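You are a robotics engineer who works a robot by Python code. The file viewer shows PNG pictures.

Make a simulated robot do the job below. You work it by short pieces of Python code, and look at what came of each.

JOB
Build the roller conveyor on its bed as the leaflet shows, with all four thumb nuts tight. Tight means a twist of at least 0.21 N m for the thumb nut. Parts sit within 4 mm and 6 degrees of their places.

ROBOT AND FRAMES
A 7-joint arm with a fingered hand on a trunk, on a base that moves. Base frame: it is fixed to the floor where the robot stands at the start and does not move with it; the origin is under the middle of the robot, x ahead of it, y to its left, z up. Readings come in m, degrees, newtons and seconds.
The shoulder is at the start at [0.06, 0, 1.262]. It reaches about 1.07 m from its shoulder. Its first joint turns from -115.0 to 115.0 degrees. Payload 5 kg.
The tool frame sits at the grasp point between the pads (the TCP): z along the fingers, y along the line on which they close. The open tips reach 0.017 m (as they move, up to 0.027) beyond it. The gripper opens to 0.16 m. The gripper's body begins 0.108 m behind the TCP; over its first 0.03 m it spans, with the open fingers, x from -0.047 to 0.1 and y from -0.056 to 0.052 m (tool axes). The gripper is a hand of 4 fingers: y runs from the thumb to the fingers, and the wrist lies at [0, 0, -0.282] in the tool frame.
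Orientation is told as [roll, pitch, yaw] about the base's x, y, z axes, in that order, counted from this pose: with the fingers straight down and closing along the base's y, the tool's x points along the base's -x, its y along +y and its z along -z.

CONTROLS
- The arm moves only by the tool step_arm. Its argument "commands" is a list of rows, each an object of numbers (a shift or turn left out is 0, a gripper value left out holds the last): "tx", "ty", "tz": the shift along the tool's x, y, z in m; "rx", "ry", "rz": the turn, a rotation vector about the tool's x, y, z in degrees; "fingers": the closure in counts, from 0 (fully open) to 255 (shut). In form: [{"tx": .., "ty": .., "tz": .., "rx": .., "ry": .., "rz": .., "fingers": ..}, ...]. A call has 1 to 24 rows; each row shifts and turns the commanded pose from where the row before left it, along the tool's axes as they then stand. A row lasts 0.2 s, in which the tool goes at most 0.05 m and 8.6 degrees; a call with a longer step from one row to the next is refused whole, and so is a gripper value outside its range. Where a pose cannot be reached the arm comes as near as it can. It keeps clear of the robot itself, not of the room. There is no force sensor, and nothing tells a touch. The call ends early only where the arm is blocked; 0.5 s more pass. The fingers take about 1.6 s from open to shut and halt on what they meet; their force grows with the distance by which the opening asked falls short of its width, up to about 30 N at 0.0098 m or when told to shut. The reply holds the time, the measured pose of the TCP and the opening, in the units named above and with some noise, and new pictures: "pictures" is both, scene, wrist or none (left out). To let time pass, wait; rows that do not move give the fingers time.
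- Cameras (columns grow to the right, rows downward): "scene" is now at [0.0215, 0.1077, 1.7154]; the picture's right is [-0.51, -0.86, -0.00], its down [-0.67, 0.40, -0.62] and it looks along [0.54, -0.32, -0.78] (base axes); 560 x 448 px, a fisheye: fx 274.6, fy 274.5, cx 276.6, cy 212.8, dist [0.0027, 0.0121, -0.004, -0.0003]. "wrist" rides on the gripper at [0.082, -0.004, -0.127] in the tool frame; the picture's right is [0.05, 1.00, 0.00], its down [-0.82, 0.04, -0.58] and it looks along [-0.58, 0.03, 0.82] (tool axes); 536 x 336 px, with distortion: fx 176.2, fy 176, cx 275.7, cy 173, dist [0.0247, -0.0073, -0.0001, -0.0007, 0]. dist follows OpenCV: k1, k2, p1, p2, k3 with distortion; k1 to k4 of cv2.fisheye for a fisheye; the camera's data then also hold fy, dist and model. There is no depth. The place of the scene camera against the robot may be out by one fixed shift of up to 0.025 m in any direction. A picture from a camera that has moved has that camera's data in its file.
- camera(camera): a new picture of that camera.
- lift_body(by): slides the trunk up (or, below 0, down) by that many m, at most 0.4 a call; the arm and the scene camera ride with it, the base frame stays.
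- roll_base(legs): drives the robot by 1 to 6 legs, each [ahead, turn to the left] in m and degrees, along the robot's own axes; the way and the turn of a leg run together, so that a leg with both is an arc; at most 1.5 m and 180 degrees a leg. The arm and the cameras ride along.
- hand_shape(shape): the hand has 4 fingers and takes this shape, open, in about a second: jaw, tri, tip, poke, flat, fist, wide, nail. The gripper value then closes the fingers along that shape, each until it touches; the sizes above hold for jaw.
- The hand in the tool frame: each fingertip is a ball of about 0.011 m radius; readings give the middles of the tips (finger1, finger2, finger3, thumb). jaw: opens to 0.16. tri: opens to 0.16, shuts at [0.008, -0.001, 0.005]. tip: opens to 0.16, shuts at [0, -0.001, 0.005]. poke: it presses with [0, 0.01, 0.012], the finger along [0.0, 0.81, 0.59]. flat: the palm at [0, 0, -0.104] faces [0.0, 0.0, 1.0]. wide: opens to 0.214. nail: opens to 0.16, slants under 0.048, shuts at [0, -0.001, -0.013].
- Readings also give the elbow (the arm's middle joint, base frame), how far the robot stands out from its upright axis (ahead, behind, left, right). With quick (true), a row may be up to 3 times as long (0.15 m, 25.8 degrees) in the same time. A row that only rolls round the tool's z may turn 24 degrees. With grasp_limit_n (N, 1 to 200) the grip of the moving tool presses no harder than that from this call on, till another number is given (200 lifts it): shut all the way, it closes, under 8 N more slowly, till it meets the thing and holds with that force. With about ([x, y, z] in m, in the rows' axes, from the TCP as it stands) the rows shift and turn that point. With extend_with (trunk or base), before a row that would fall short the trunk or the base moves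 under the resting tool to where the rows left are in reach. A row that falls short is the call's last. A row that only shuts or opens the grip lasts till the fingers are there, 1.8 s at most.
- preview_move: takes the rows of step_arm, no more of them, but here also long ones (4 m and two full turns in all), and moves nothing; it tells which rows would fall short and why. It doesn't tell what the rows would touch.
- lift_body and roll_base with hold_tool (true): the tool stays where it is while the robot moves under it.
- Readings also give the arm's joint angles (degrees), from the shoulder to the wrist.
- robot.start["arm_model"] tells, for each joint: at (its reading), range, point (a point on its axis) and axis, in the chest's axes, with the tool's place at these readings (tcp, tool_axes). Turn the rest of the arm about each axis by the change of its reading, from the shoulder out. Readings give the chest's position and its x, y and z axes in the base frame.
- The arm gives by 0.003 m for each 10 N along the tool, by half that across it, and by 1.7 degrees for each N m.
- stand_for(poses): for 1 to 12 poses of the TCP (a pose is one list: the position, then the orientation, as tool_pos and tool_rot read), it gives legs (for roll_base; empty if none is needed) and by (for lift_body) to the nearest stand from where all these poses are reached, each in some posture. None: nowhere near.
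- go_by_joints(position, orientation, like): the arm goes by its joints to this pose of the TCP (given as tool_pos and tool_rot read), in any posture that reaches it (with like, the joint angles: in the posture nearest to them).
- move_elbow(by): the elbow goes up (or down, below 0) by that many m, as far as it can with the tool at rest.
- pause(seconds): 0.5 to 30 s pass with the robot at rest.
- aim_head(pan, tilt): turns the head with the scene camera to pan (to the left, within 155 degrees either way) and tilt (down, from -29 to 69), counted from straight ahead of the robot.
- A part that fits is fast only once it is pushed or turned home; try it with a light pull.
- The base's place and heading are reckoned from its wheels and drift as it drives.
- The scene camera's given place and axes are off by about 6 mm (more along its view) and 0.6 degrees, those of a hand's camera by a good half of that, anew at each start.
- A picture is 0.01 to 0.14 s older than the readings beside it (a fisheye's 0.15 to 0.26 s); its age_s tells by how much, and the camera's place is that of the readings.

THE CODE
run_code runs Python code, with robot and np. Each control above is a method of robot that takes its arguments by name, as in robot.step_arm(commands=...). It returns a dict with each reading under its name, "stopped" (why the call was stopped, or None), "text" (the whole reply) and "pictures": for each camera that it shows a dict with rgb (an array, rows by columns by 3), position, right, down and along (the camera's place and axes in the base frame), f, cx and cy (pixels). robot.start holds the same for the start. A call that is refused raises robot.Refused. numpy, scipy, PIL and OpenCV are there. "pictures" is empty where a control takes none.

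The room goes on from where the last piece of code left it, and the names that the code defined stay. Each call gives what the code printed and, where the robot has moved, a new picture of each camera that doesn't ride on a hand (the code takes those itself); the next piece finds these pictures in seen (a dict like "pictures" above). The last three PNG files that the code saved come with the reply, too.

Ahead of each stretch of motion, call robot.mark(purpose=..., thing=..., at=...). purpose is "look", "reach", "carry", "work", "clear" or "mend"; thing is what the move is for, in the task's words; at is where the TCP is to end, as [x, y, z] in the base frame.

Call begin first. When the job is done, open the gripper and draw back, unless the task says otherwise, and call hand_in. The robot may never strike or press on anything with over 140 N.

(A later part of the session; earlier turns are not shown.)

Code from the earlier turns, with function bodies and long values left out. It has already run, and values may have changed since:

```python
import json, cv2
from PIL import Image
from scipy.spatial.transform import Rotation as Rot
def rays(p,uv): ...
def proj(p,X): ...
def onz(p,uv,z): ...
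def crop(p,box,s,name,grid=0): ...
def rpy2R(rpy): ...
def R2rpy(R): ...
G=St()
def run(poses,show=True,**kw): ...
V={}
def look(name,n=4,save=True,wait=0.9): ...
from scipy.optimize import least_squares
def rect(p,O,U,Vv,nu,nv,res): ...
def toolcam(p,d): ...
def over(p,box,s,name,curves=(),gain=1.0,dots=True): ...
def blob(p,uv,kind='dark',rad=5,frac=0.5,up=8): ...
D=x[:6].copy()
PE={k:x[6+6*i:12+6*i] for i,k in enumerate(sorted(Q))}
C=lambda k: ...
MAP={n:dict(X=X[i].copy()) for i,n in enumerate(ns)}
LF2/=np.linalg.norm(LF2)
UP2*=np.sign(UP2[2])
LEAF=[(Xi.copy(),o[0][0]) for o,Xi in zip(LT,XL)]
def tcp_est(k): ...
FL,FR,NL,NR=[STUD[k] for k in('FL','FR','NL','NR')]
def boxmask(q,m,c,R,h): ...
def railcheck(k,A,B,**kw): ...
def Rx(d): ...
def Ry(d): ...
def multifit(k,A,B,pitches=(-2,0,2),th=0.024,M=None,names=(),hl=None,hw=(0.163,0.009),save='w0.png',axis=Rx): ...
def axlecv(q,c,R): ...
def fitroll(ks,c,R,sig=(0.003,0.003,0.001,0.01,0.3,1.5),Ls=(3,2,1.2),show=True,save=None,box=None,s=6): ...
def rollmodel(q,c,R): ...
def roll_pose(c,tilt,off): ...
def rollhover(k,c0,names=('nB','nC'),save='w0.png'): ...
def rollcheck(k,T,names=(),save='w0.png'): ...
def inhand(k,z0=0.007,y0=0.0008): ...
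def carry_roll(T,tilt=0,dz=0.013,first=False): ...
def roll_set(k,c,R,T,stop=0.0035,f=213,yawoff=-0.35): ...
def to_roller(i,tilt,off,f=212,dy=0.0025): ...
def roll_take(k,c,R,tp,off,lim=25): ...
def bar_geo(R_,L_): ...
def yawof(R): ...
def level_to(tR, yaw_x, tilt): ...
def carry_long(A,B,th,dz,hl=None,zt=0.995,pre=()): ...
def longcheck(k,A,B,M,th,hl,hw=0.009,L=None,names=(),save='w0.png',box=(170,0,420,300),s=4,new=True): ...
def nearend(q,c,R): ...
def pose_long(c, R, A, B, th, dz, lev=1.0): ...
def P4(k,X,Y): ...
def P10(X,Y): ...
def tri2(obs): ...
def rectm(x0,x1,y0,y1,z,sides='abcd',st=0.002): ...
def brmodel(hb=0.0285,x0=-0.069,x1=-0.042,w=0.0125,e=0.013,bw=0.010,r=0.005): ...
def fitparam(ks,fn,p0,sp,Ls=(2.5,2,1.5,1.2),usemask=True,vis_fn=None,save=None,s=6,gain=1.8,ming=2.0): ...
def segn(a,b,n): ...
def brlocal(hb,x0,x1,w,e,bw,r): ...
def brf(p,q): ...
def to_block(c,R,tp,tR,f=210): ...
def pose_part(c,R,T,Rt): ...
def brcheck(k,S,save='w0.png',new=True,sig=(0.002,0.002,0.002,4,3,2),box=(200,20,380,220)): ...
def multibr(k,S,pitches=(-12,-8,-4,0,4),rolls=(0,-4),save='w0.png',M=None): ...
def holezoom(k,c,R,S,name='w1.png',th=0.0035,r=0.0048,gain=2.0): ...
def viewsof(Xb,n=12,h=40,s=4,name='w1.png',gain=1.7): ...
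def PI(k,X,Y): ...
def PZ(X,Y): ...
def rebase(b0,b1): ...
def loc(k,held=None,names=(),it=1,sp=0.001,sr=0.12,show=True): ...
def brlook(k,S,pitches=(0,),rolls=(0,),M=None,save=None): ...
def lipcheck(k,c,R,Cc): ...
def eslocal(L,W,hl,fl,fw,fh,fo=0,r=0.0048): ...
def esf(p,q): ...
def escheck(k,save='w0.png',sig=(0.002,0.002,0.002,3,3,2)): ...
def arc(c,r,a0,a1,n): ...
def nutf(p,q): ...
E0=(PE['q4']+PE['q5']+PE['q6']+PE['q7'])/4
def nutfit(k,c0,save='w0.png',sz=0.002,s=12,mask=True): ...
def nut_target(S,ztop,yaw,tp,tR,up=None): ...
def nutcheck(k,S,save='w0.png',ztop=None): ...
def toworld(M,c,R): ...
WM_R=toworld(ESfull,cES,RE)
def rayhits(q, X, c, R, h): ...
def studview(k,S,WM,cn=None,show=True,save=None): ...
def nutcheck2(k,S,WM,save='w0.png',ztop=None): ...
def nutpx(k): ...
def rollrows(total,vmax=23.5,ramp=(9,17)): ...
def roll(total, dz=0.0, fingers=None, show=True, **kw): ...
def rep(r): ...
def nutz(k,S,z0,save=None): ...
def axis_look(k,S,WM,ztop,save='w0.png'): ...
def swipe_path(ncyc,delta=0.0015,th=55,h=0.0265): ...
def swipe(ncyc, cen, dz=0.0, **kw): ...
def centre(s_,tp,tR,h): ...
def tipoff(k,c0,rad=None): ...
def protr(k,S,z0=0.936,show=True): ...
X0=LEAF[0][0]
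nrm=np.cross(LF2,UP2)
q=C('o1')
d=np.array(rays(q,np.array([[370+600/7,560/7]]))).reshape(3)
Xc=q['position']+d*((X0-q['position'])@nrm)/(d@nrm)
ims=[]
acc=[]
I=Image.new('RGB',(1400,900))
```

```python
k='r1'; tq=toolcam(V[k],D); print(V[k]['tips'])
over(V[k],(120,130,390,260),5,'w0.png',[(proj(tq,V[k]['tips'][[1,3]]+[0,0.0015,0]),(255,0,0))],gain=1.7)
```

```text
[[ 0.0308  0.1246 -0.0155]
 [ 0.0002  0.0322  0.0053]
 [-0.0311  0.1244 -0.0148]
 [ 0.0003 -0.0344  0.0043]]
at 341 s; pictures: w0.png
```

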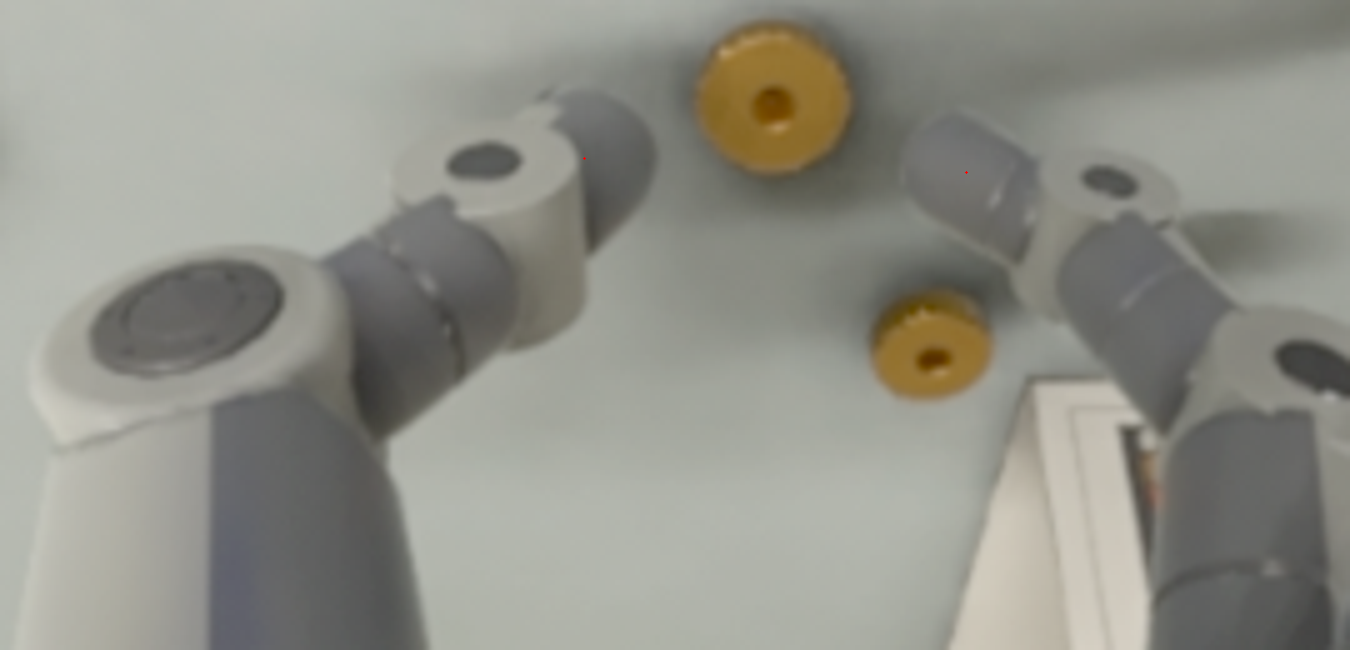

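```python
def P5(X,Y): return np.array([120+X/5-0.5,130+Y/5-0.5])
def hubfit(cen,near,far,p0):
    t=np.linspace(0,2*np.pi,240)
    def f(p):
        y,z,w,r=p; out=list(proj(tq,np.array([[w+0.0003,y,z]]))[0]-P5(*cen))
        for pts_,x in ((near,w),(far,-w)):
            E=proj(tq,np.c_[np.full(240,x+0.0003),y+r*np.cos(t),z+r*np.sin(t)])
            out+=[np.linalg.norm(E-P5(*a),axis=1).min() for a in pts_]
        return out
    s=least_squares(f,p0,x_scale=0.001,diff_step=1e-2); return s.x,np.round(s.fun,1)
xt,res=hubfit((484,162),[(392,185),(578,155),(510,118),(490,215),(420,143),(555,195)],[(586,300),(565,332),(530,346)],[-0.045,-0.016,0.013,0.012]); print('thumb hub',xt,res,'rel to tip',xt[:2]-(V[k]['tips'][3][1:]+[0.0015,0]))
xf,res=hubfit((1110,181),[(1040,170),(1180,200),(1100,147),(1150,163)],[(1012,275),(1025,302),(1055,320)],[0.052,-0.013,0.010,0.009]); print('finger hub',xf,res,'rel to tip',xf[:2]-(V[k]['tips'][1][1:]+[0.0015,0]))
```

```text
thumb hub [-0.0419 -0.0179  0.0124  0.0127] [0.5 0.4 0.  0.1 0.6 0.2 0.6 0.4 0.6 0.3 0.2] rel to tip [-0.009  -0.0222]
finger hub [ 0.0506 -0.0122  0.0106  0.0103] [-0.2 -0.   0.1  0.   0.1  0.1  0.1  0.1  0.2] rel to tip [ 0.0169 -0.0175]
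at 341 s; pictures: none, as the robot has not moved
```

```python
def rows_call(rows,**kw):
    r=robot.step_arm(commands=rows,**kw)
    for w in rows:
        G.p=G.p+G.R@np.array([w.get('tx',0),w.get('ty',0),w.get('tz',0)]); G.R=G.R@Rot.from_rotvec(np.radians([w.get('rx',0),w.get('ry',0),w.get('rz',0)])).as_matrix()
        if 'fingers' in w: G.f=w['fingers']
    G.last=r
    if r['stopped'] or 'short' in r['text']: print('!!',r['text']); raise RuntimeError('stopped')
    return r
def rr(total,dz=0.0): return [dict(rz=float(a),**({'tz':float(dz*a/total)} if dz else {})) for a in rollrows(total)]
def lag(r=None):
    r=r or G.last; return float(np.degrees(Rot.from_matrix(rpy2R(r['tool_rot'])@G.R.T).as_rotvec())[2])
def cycle(back,fwd,dzb=0.0,dzf=0.0,fo=201,fc=220,lim=18):
    A=[{'fingers':fo}]+rr(-back,dzb)+[{'fingers':fc}]; B=rr(fwd,dzf)
    if len(A)+len(B)<=24: r=rows_call(A+B,grasp_limit_n=lim)
    else: rows_call(A,grasp_limit_n=lim); r=rows_call(B)
    rep(r); return r
def peek(k,S):
    look(k,3,save=False,wait=0.2); loc(k,(np.r_[S[:2],0.93],np.eye(3),np.array([0.016,0.016,0.008])),show=False); return protr(k,S)
cycle(280,288); peek('r19',FR)
cycle(288,288); peek('r20',FR)
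ims=[over(V[k],(250,137,300,187),9,None,[],gain=2.2) for k in ('r18','r19','r20')]
I=Image.new('RGB',(1350,450))
for i,m in enumerate(ims): I.paste(m,(450*i,0))
I.save('w0.png')
```

```text
t 349.9 pos [0.5875, -0.2655, 0.9391] rot [0.2, 0.1, 125.0] err [-2.1 -3.8 -0.3] [-0.16  0.12 -0.69] open 0.0255 q [1.9, 41.8, -27.6, 112.3, 22.9, 39.4, 82.8] f2 [0.0009, 0.0221, 0.0057] th [0.0, -0.0247, 0.0026]
r19 tip px [275.05 163.06] r 4.19 protrusion mm 0.4 R 15.03
t 358.8 pos [0.5886, -0.2648, 0.9395] rot [0.4, 0.2, 125.4] err [-1.  -3.1  0.1] [-0.36  0.23 -0.29] open 0.0256 q [1.7, 41.7, -27.8, 112.4, 23.0, 39.3, 82.7] f2 [0.0009, 0.0221, 0.0057] th [-0.0007, -0.0247, 0.0044]
r20 tip px [275.59 162.25] r 4.53 protrusion mm 0.48 R 14.93
at 359 s; pictures: scene, w0.png
```

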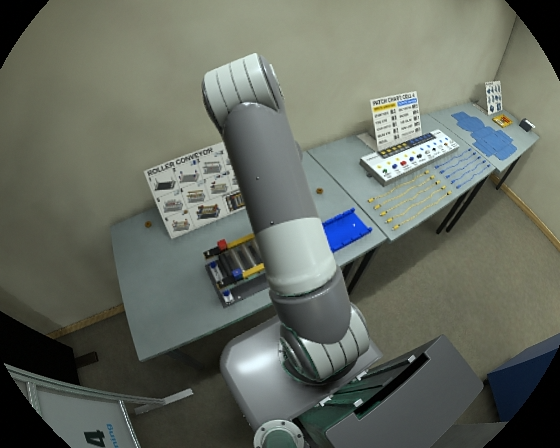

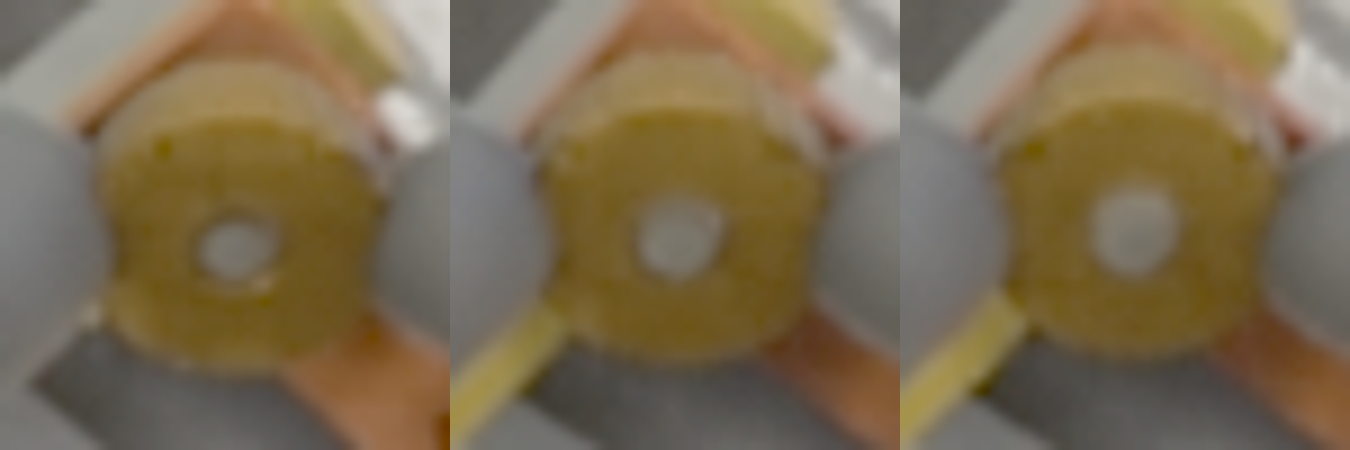

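```python
import inspect
robot.mark(purpose='work',thing='thumb nut',at=[0.5896,-0.2633,0.938])
r=cycle(288,288); print('lag',lag()); print(r['fingertips'],r['opening'])
peek('r21',FR)
crop(V['r21'],(205,105,345,215),8,'w0.png')
```

```text
t 367.5 pos [0.5864, -0.2648, 0.9398] rot [0.4, 0.2, 125.1] err [-3.2 -3.1  0.4] [-0.36  0.23 -0.59] open 0.0252 q [2.5, 41.4, -26.9, 112.4, 22.1, 38.8, 83.6] f2 [0.0009, 0.0221, 0.0057] th [0.0004, -0.0243, 0.0038]
lag -0.5883753356747373
[[0.0304, 0.0949, 0.0049], [0.0009, 0.0221, 0.0057], [-0.0304, 0.0954, 0.0052], [0.0004, -0.0243, 0.0038]] 0.0252
r21 tip px [275.7  162.46] r 4.63 protrusion mm 1.48 R 15.33
at 368 s; pictures: scene, w0.png
```

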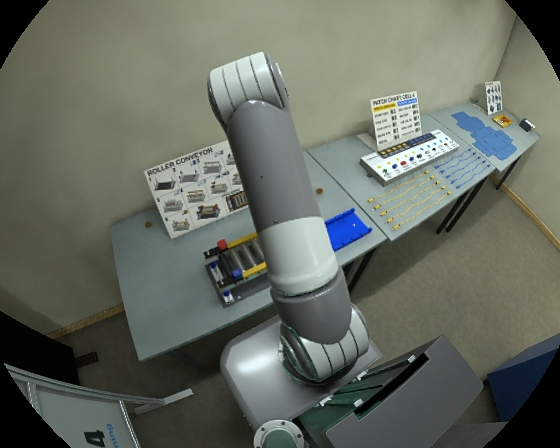

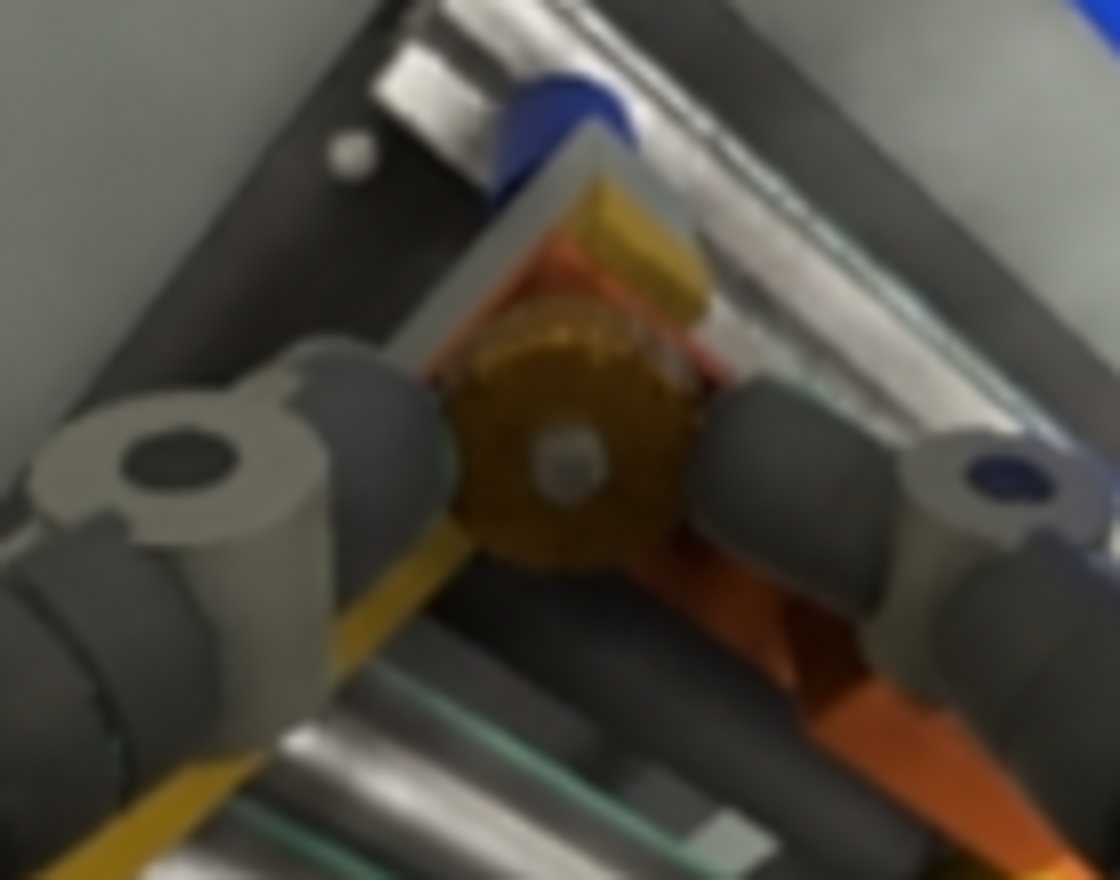

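```python
p,s_,tp,tR=axis_look('r22',FR,WM_R,0.935)
print(p,s_,tp,R2rpy(tR))
print([k for k in V if k.startswith('r')])
from PIL import Image
ims=[]
for k in ['r18','r19','r20','r21']:
    if k in V:
        a=V[k]['rgb'][130:190,245:305].astype(float)
        ims.append(np.array(Image.fromarray(np.clip(a*1.8,0,255).astype(np.uint8)).resize((480,480),Image.BICUBIC)))
Image.fromarray(np.hstack(ims)).save('w1.png')
```

```text
p [0.5879, -0.2622, 0.9327] sd [0.0002, 0.0003, 0.0005] med 0.18
  nut top over plate 13.9 stud shift [-1.7  1.3  0.8] axis in tool [-0.0005  0.0007  0.005 ] tcp over plate 20.8
[ 0.5879 -0.2622  0.9327] [ 0.5879 -0.2619  0.9188] [ 0.5888 -0.2619  0.9395] [  0.3431   0.355  125.2652]
['r1', 'r2', 'r3', 'r4', 'r5', 'r6', 'r7', 'r8', 'r9', 'r10', 'r11', 'r12', 'r13', 'r14', 'r15', 'r16', 'r17', 'r18', 'r19', 'r20', 'r21', 'r22']
at 368 s; pictures: w0.png, w1.png
```

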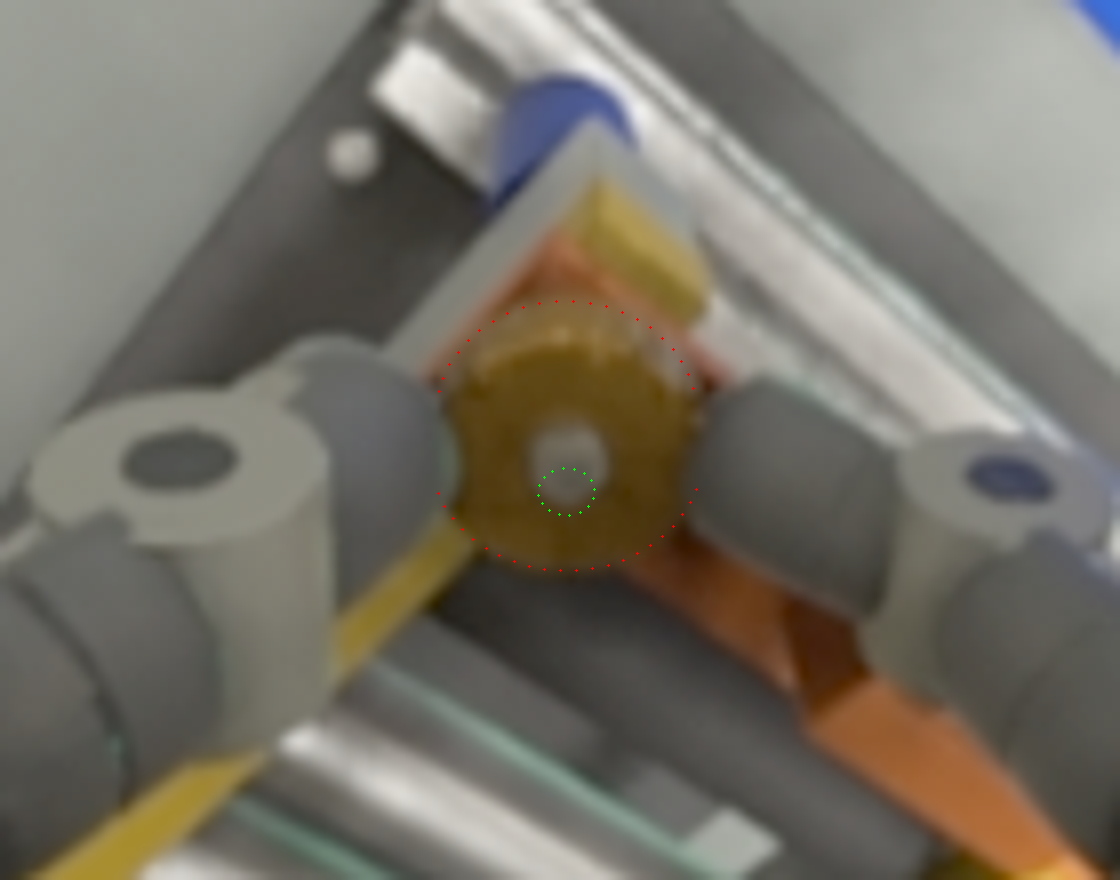

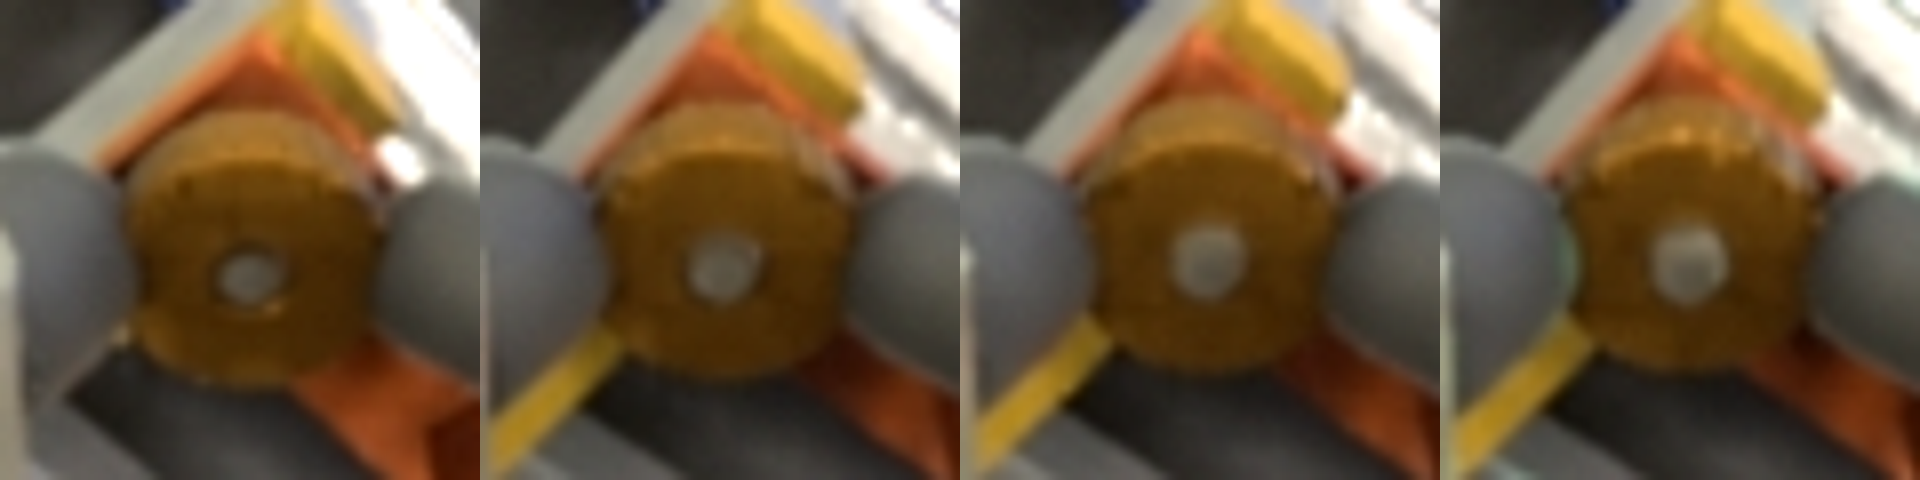

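```python
for i in range(10,23):
    k='r%d'%i; v=V[k]
    print(k,np.round(v['tp'],4),np.round(R2rpy(v['tR']),1),'lag',round(float(np.degrees(Rot.from_matrix(v['tR']@v['cR'].T).as_rotvec())[2]),2),v['tips'][1],v['tips'][3])
import io,contextlib
def nut_over_plate(k,S,WM,ztop):
    with contextlib.redirect_stdout(io.StringIO()):
        s_=studview(k,S,WM,np.r_[S[:2],ztop],show=False); q=C(k)
        def fn(p,q):
            c=np.r_[p[0],p[1],p[2]]; a=np.arctan2(*(q['position']-c)[[1,0]])
            return np.r_[arc(c,0.015,a+np.pi-1.3,a+np.pi+1.3,22),arc(c-[0,0,0.0088],0.015,a-1.3,a+1.3,22)]
        p=fitparam([k],fn,[s_[0],s_[1],ztop+s_[2]-0.918],[0.0003,0.0003,0.003],usemask=False)
    return (p[2]-s_[2])*1e3,s_
for k in ['r17','r18','r19','r20','r21','r22']:
    try: print(k,nut_over_plate(k,FR,WM_R,0.934))
    except Exception as e: print(k,e)
```

```text
r10 [ 0.5889 -0.266   0.943 ] [ 2.9  0.1 49.7] lag -0.19 [-0.0006  0.0224  0.0066] [ 0.0002 -0.0242  0.0025]
r11 [ 0.5895 -0.2663  0.9421] [ 2.9  0.1 49.7] lag -0.19 [-0.0006  0.0224  0.0066] [ 0.0002 -0.0242  0.0025]
r12 [ 0.5871 -0.2667  0.9419] [  0.3  -0.2 133.5] lag -0.4 [-0.0001  0.0212  0.0049] [ 0.0002 -0.0242  0.0025]
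r13 [ 0.5879 -0.2645  0.9333] [  2.4  -0.5 177.5] lag -0.28 [-0.0008  0.0246  0.0053] [-0.0002 -0.0274  0.0024]
r14 [ 0.5892 -0.2658  0.9364] [  2.4  -0.3 177.5] lag -0.28 [0.0001 0.0281 0.0066] [-0.0001 -0.0302  0.0042]
r15 [ 0.5887 -0.2675  0.943 ] [-0.2  0.3 47.6] lag -0.09 [0.0001 0.0281 0.0066] [-0.0001 -0.0302  0.0042]
r16 [ 0.588  -0.2658  0.9402] [-0.1  0.3 47.3] lag -0.39 [-0.0006  0.0219  0.0062] [-0.0001 -0.0255  0.0039]
r17 [ 0.5872 -0.2665  0.9399] [-0.   0.3 47.3] lag -0.39 [-0.0006  0.0219  0.0062] [-0.0001 -0.0255  0.0039]
r18 [ 0.5882 -0.267   0.9394] [  0.5   0.  133.3] lag -0.39 [-0.0006  0.0219  0.0062] [-0.0002 -0.0238  0.0038]
r19 [ 0.5875 -0.2655  0.9391] [  0.2   0.1 125. ] lag -0.69 [0.0009 0.0221 0.0057] [ 0.     -0.0247  0.0026]
r20 [ 0.5886 -0.2648  0.9395] [  0.4   0.2 125.4] lag -0.29 [0.0009 0.0221 0.0057] [-0.0007 -0.0247  0.0044]
r21 [ 0.5864 -0.2648  0.9398] [  0.4   0.2 125.1] lag -0.59 [0.0009 0.0221 0.0057] [ 0.0004 -0.0243  0.0038]
r22 [ 0.5864 -0.2648  0.9398] [  0.4   0.2 125.1] lag -0.59 [0.0009 0.0221 0.0057] [ 0.0004 -0.0243  0.0038]
r17 (np.float64(19.273726095805465), array([ 0.5882, -0.2635,  0.918 ]))
r18 (np.float64(15.990309961319893), array([ 0.5871, -0.2623,  0.9186]))
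r19 (np.float64(15.673673471939043), array([ 0.5881, -0.2622,  0.9188]))
r20 (np.float64(14.361542289998308), array([ 0.5879, -0.2619,  0.9189]))
r21 (np.float64(13.701718709335676), array([ 0.5871, -0.2619,  0.9186]))
r22 (np.float64(13.70175995871492), array([ 0.587 , -0.2619,  0.9186]))
at 368 s; pictures: none, as the robot has not moved
```

```python
robot.mark(purpose='work',thing='thumb nut',at=[0.5896,-0.2633,0.935])
r=rows_call([{'fingers':201}]+rr(-108,0.0036)+[{'fingers':255},{}],grasp_limit_n=28); rep(r); print('lag',lag(),r['fingertips'])
r=rows_call(rr(108)); rep(r); print('lag',lag(),r['fingertips'])
p,s_,tp,tR=axis_look('r23',FR,WM_R,0.932)
r2=robot.camera(camera='wrist'); print(r2.keys())
```

```text
t 371.6 pos [0.5924, -0.2637, 0.9351] rot [-0.2, 0.0, -126.9] err [ 2.8 -2.  -0.7] [ 0.16  0.18 -0.59] open 0.0277 q [24.2, 38.6, -0.5, 111.9, -7.9, 34.2, 2.6] f2 [0.0004, 0.0211, 0.0047] th [0.0001, -0.0247, 0.003]
lag -0.5875740756966711 [[0.0295, 0.1049, 0.0002], [0.0004, 0.0211, 0.0047], [-0.0296, 0.1061, 0.0], [0.0001, -0.0247, 0.003]]
t 373.5 pos [0.5921, -0.2725, 0.9353] rot [0.6, 0.7, 125.7] err [  2.5 -10.8  -0.5] [-0.88  0.1   0.01] open 0.0254 q [2.2, 42.4, -27.5, 111.7, 22.8, 38.6, 82.7] f2 [0.0001, 0.0198, 0.0045] th [0.0002, -0.0241, 0.003]
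lag 0.008606869988191901 [[0.0304, 0.0946, 0.0039], [0.0001, 0.0198, 0.0045], [-0.0299, 0.1022, 0.0019], [0.0002, -0.0241, 0.003]]
p [0.589, -0.2619, 0.9322] sd [0.0002, 0.0003, 0.0006] med 0.22
  nut top over plate 14.1 stud shift [-0.4  1.6  0.1] axis in tool [-0.0077 -0.0016  0.0049] tcp over plate 18.0
dict_keys(['stopped', 'text', 'taken', 'pictures'])
at 373 s; pictures: scene, w0.png
```

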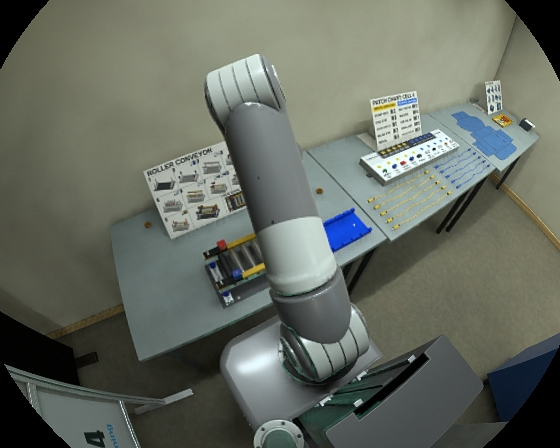

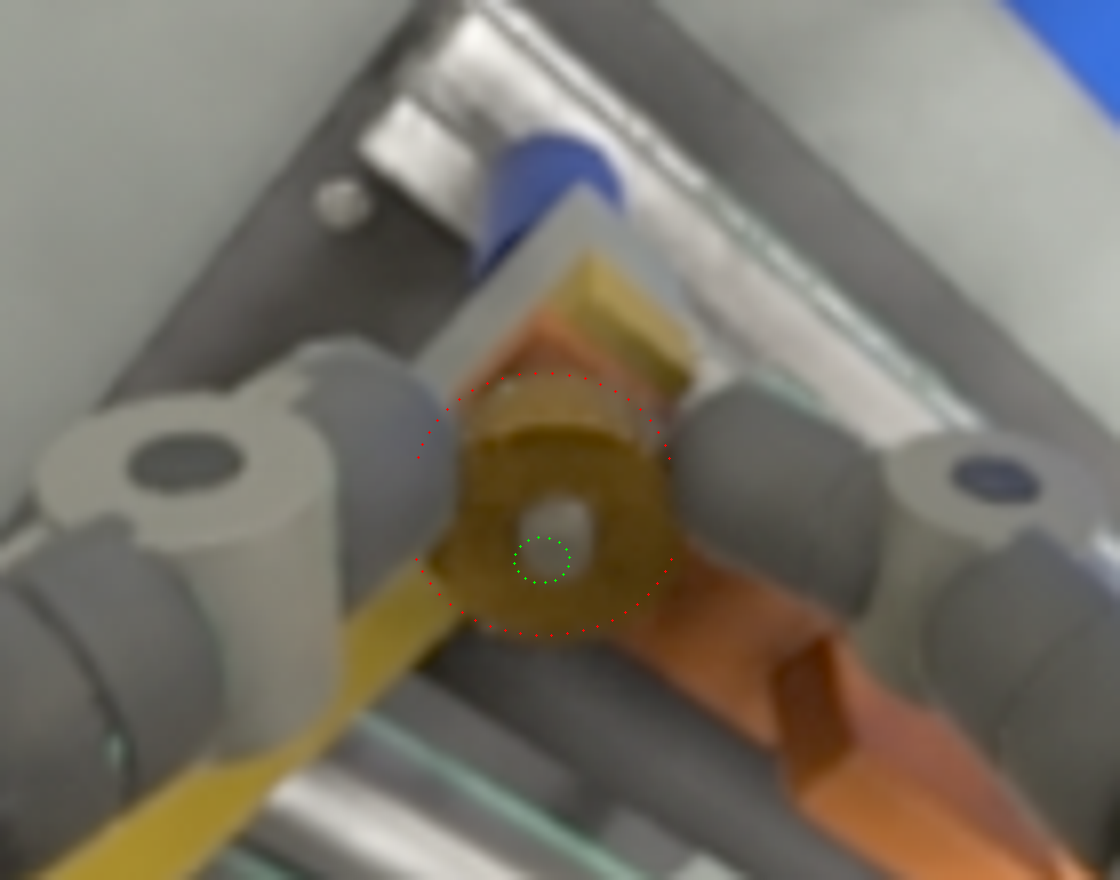

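```python
for k in ['r5','r8','r10','r12','r13','r14','r16','r19','r22','r23']: print(k,V[k]['tips'].round(4).tolist())
r=rows_call([{'fingers':198}]); rep(r); print('lag',lag(),r['fingertips'])
p,s_,tp,tR=axis_look('r24',FR,WM_R,0.932)
print(r['text'])
```

```text
r5 [[0.0297, 0.0949, 0.0044], [-0.0006, 0.0224, 0.0066], [-0.0295, 0.0954, 0.0045], [0.0002, -0.0242, 0.0025]]
r8 [[0.0297, 0.0949, 0.0044], [-0.0006, 0.0224, 0.0066], [-0.0295, 0.0954, 0.0045], [0.0002, -0.0242, 0.0025]]
r10 [[0.0297, 0.0949, 0.0044], [-0.0006, 0.0224, 0.0066], [-0.0295, 0.0954, 0.0045], [0.0002, -0.0242, 0.0025]]
r12 [[0.0297, 0.0949, 0.0044], [-0.0001, 0.0212, 0.0049], [-0.0295, 0.0954, 0.0045], [0.0002, -0.0242, 0.0025]]
r13 [[0.0297, 0.0949, 0.0044], [-0.0008, 0.0246, 0.0053], [-0.0295, 0.0954, 0.0045], [-0.0002, -0.0274, 0.0024]]
r14 [[0.0297, 0.1257, -0.0146], [0.0001, 0.0281, 0.0066], [-0.0299, 0.1242, -0.0146], [-0.0001, -0.0302, 0.0042]]
r16 [[0.0296, 0.0978, 0.0042], [-0.0006, 0.0219, 0.0062], [-0.0306, 0.0998, 0.0027], [-0.0001, -0.0255, 0.0039]]
r19 [[0.0302, 0.0985, 0.0029], [0.0009, 0.0221, 0.0057], [-0.0295, 0.0933, 0.0047], [0.0, -0.0247, 0.0026]]
r22 [[0.0304, 0.0949, 0.0049], [0.0009, 0.0221, 0.0057], [-0.0304, 0.0954, 0.0052], [0.0004, -0.0243, 0.0038]]
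r23 [[0.0304, 0.0946, 0.0039], [0.0001, 0.0198, 0.0045], [-0.0299, 0.1022, 0.0019], [0.0002, -0.0241, 0.003]]
t 374.8 pos [0.5877, -0.2683, 0.935] rot [0.5, 0.3, 125.5] err [-1.9 -6.6 -0.8] [-0.5   0.25 -0.19] open 0.0362 q [2.2, 42.2, -27.3, 112.1, 22.9, 38.9, 82.6] f2 [0.0002, 0.0277, 0.0062] th [0.0, -0.0288, 0.0039]
lag -0.18901925686658574 [[0.0302, 0.0985, 0.0024], [0.0002, 0.0277, 0.0062], [-0.0301, 0.1036, 0.0006], [0.0, -0.0288, 0.0039]]
p [0.5892, -0.2619, 0.9325] sd [0.0002, 0.0003, 0.0006] med 0.3
  nut top over plate 14.3 stud shift [-0.5  1.5  0.2] axis in tool [-0.0019 -0.0012  0.005 ] tcp over plate 17.5
clock: 374.8
tool_pos: [0.5877, -0.2683, 0.935]
tool_rot: [0.5, 0.3, 125.5]
opening: 0.0362
shape: tip
fingertips: [[0.0302, 0.0985, 0.0024], [0.0002, 0.0277, 0.0062], [-0.0301, 0.1036, 0.0006], [0.0, -0.0288, 0.0039]]
joint angles: [2.2, 42.2, -27.3, 112.1, 22.9, 38.9, 82.6]
elbow: [0.4202, -0.0836, 1.5272]
joints allow a turn about the tool's z of: [140.0, -320.0]
trunk travel left (down, up): [-0.872, 0.118]
robot x, y, heading: [0.0779, -0.0525, -0.1]
stands out: [0.588, 0.302, 0.345, 0.345]
chest position: [0.0774, -0.0541, 1.2627]
chest axes: [[1.0, -0.0049, -0.0001], [0.0049, 1.0, 0.0002], [0.0001, -0.0003, 1.0]]
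head pan, tilt: [-30.9, 51.4]
at 375 s; pictures: scene, w0.png
```

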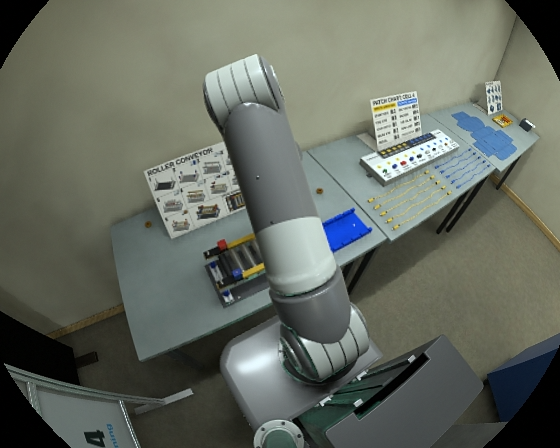

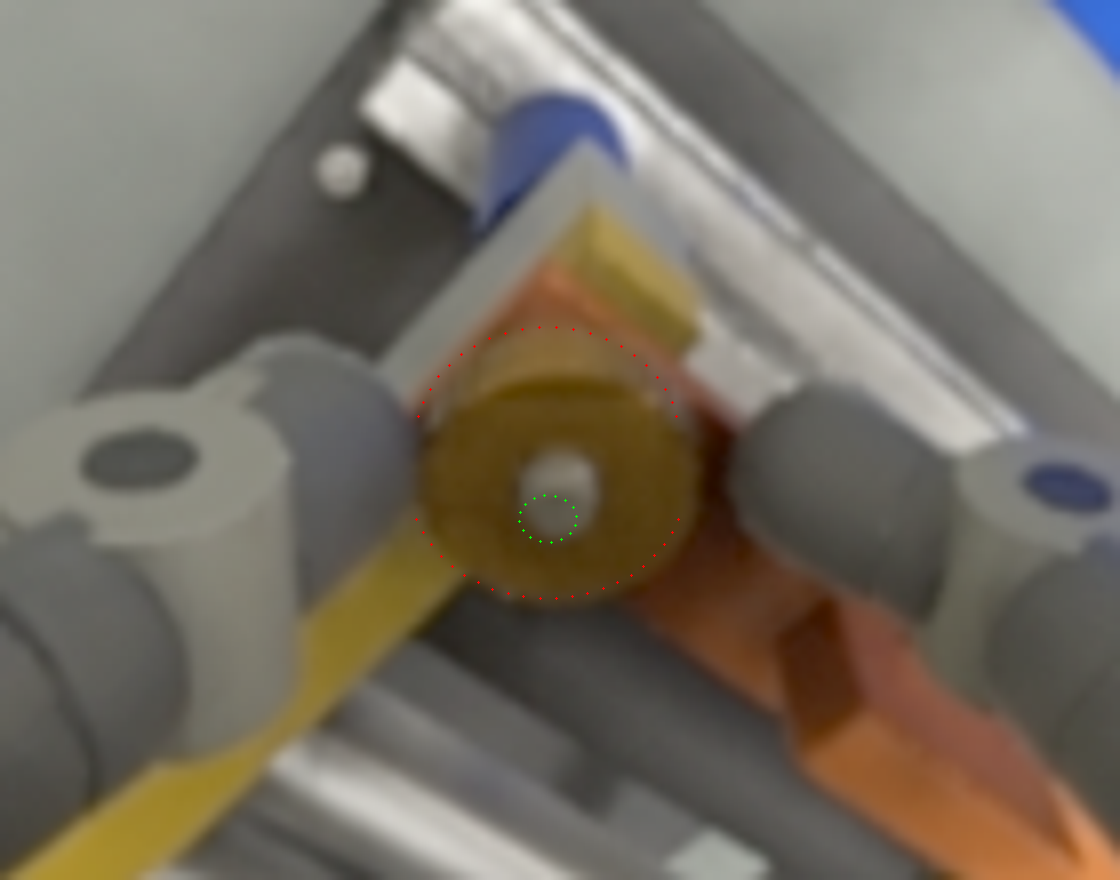

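```python
look('r25',16,save=False,wait=0.1); PE['r25']=PE['r24'].copy()
for k in ['r22','r23','r24']: print(k,np.round(tcp_est(k)[0],4),np.round(R2rpy(tcp_est(k)[1]),2))
def nutzoom(k,c,s=14,w=24,gain=2.0):
    q=C(k); u=proj(q,np.array([c]))[0]
    M=np.array([[1/s,0,u[0]-w],[0,1/s,u[1]-w]])
    a=cv2.warpAffine(V[k]['rgb'].astype(np.float32),M,(2*w*s,2*w*s),flags=cv2.INTER_LANCZOS4|cv2.WARP_INVERSE_MAP)
    a=a+1.2*(a-cv2.GaussianBlur(a,(0,0),s*1.3))
    return np.clip(a*gain,0,255).astype(np.uint8)
c=np.r_[0.5885,-0.2619,0.930]
Image.fromarray(np.hstack([nutzoom(k,c) for k in ['r22','r23','r25']])).save('w1.png')
```

```text
r22 [ 0.5888 -0.2619  0.9395] [  0.34   0.36 125.27]
r23 [ 0.5923 -0.2688  0.9361] [  0.63   0.85 125.74]
r24 [ 0.5892 -0.264   0.9356] [  0.56   0.35 125.68]
at 375 s; pictures: none, as the robot has not moved
```

View w1.png

```text
The path w1.png is not an absolute path, it should start with `/`. Maybe you meant /w1.png?
```

```python
Image.fromarray(np.hstack([nutzoom(k,c) for k in ['r22','r23','r25']])).save('w2.png')
import os; print(os.getcwd())
```

```text
/workdir/runs/start0
at 375 s; pictures: none, as the robot has not moved
```

```python
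Image.fromarray(np.hstack([nutzoom(k,c,s=12) for k in ['r22','r23','r25']])).save('w2.png')
```

```text
at 375 s; pictures: w2.png
```

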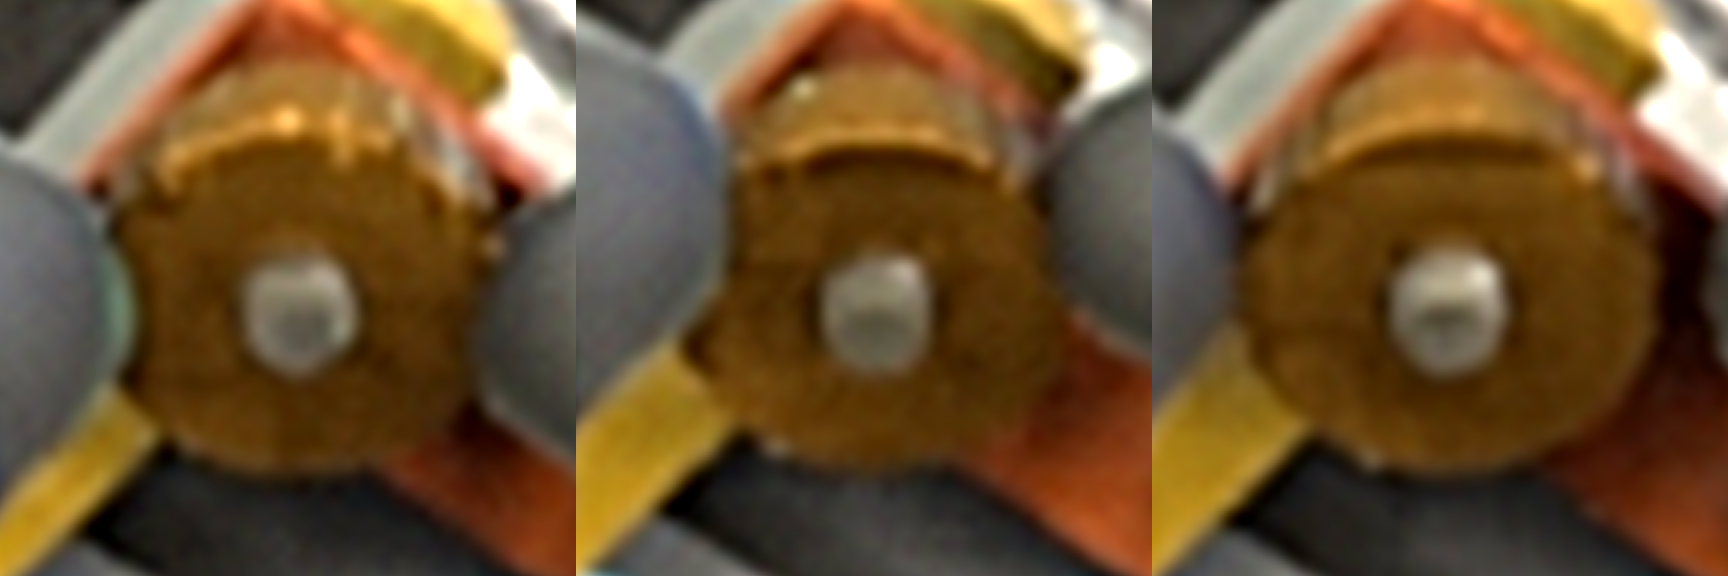

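```python
def nz(k,z,s=8):
    if k not in PE: PE[k]=E0.copy()
    return nutzoom(k,np.r_[0.5885,-0.2625,z],s=s,gain=1.9)
ks=['r12','r13','r14','r15','r16','r17','r18','r19','r20','r21','r23','r25']
ims=[nz(k,0.934) for k in ks]
Image.fromarray(np.vstack([np.hstack(ims[i:i+4]) for i in (0,4,8)])).save('w2.png')
```

```text
at 375 s; pictures: w2.png
```

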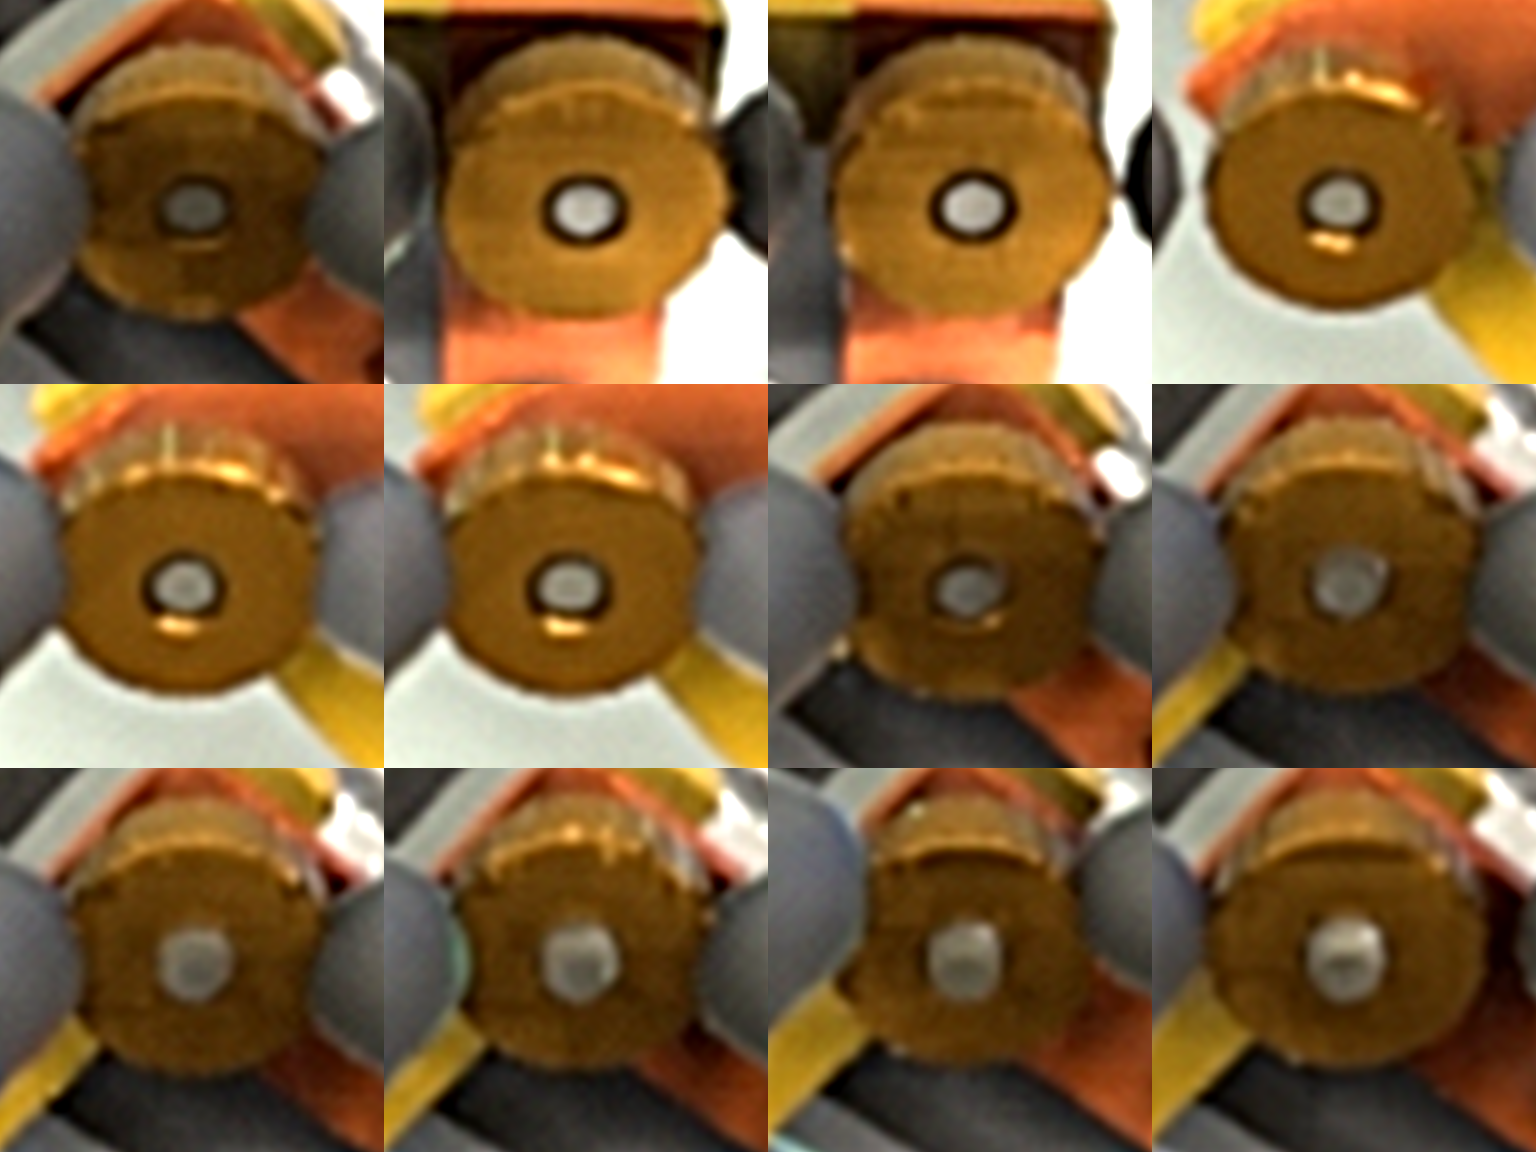

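```python
def offs(k,S,WM,ztop=0.932):
    # stud axis in the tool frame, from the picture of the nut itself
    look(k,4,save=False,wait=0.15); loc(k,(np.r_[S[:2],ztop-0.007],np.eye(3),np.array([0.016,0.016,0.008])),show=False); tp,tR=tcp_est(k)
    h,s_=nut_over_plate(k,S,WM,ztop); a=tR.T@(np.r_[s_[:2],tp[2]-0.005]-tp)
    print('  ',k,'nut over plate',round(h,1),'axis in tool',np.round(a*1e3,1),'tcp over plate',round((tp[2]-s_[2])*1e3,1),'cam yaw-cmd',round(float(np.degrees(Rot.from_matrix(tR@G.R.T).as_rotvec())[2]),2))
    return s_,tp,tR
robot.mark(purpose='work',thing='thumb nut',at=[0.5896,-0.2633,0.935])
rows=rr(-50); rows[0]['tx']=-0.0012; rows[0]['ty']=-0.0008
r=rows_call(rows+[{},{'fingers':255},{}],grasp_limit_n=25); rep(r); offs('r26',FR,WM_R)
r=rows_call([{'rz':a} for a in (5,10,10,10,5)]); rep(r); offs('r27',FR,WM_R)
Image.fromarray(np.hstack([nz(k,0.930,12) for k in ['r26','r27']])).save('w2.png')
```

```text
t 377.8 pos [0.5888, -0.265, 0.9356] rot [0.4, 0.0, 175.4] err [-0.7 -4.8 -0.2] [-0.36  0.05 -0.29] open 0.0272 q [12.7, 39.3, -14.1, 112.4, 7.8, 35.0, 47.1] f2 [0.0001, 0.0227, 0.0044] th [-0.0012, -0.0228, 0.0024]
   r26 nut over plate 13.1 axis in tool [-0.2  1.7  5. ] tcp over plate 16.0 cam yaw-cmd -0.28
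t 379.1 pos [0.5894, -0.2664, 0.9362] rot [0.5, 0.8, 136.1] err [-0.1 -6.2  0.4] [-0.88 -0.21  0.41] open 0.0263 q [4.2, 41.1, -24.4, 112.3, 19.5, 37.2, 75.9] f2 [0.0004, 0.0226, 0.0059] th [-0.0012, -0.0228, 0.0024]
   r27 nut over plate 12.7 axis in tool [-4.   2.6  5. ] tcp over plate 17.6 cam yaw-cmd 0.88
at 379 s; pictures: scene, w2.png
```

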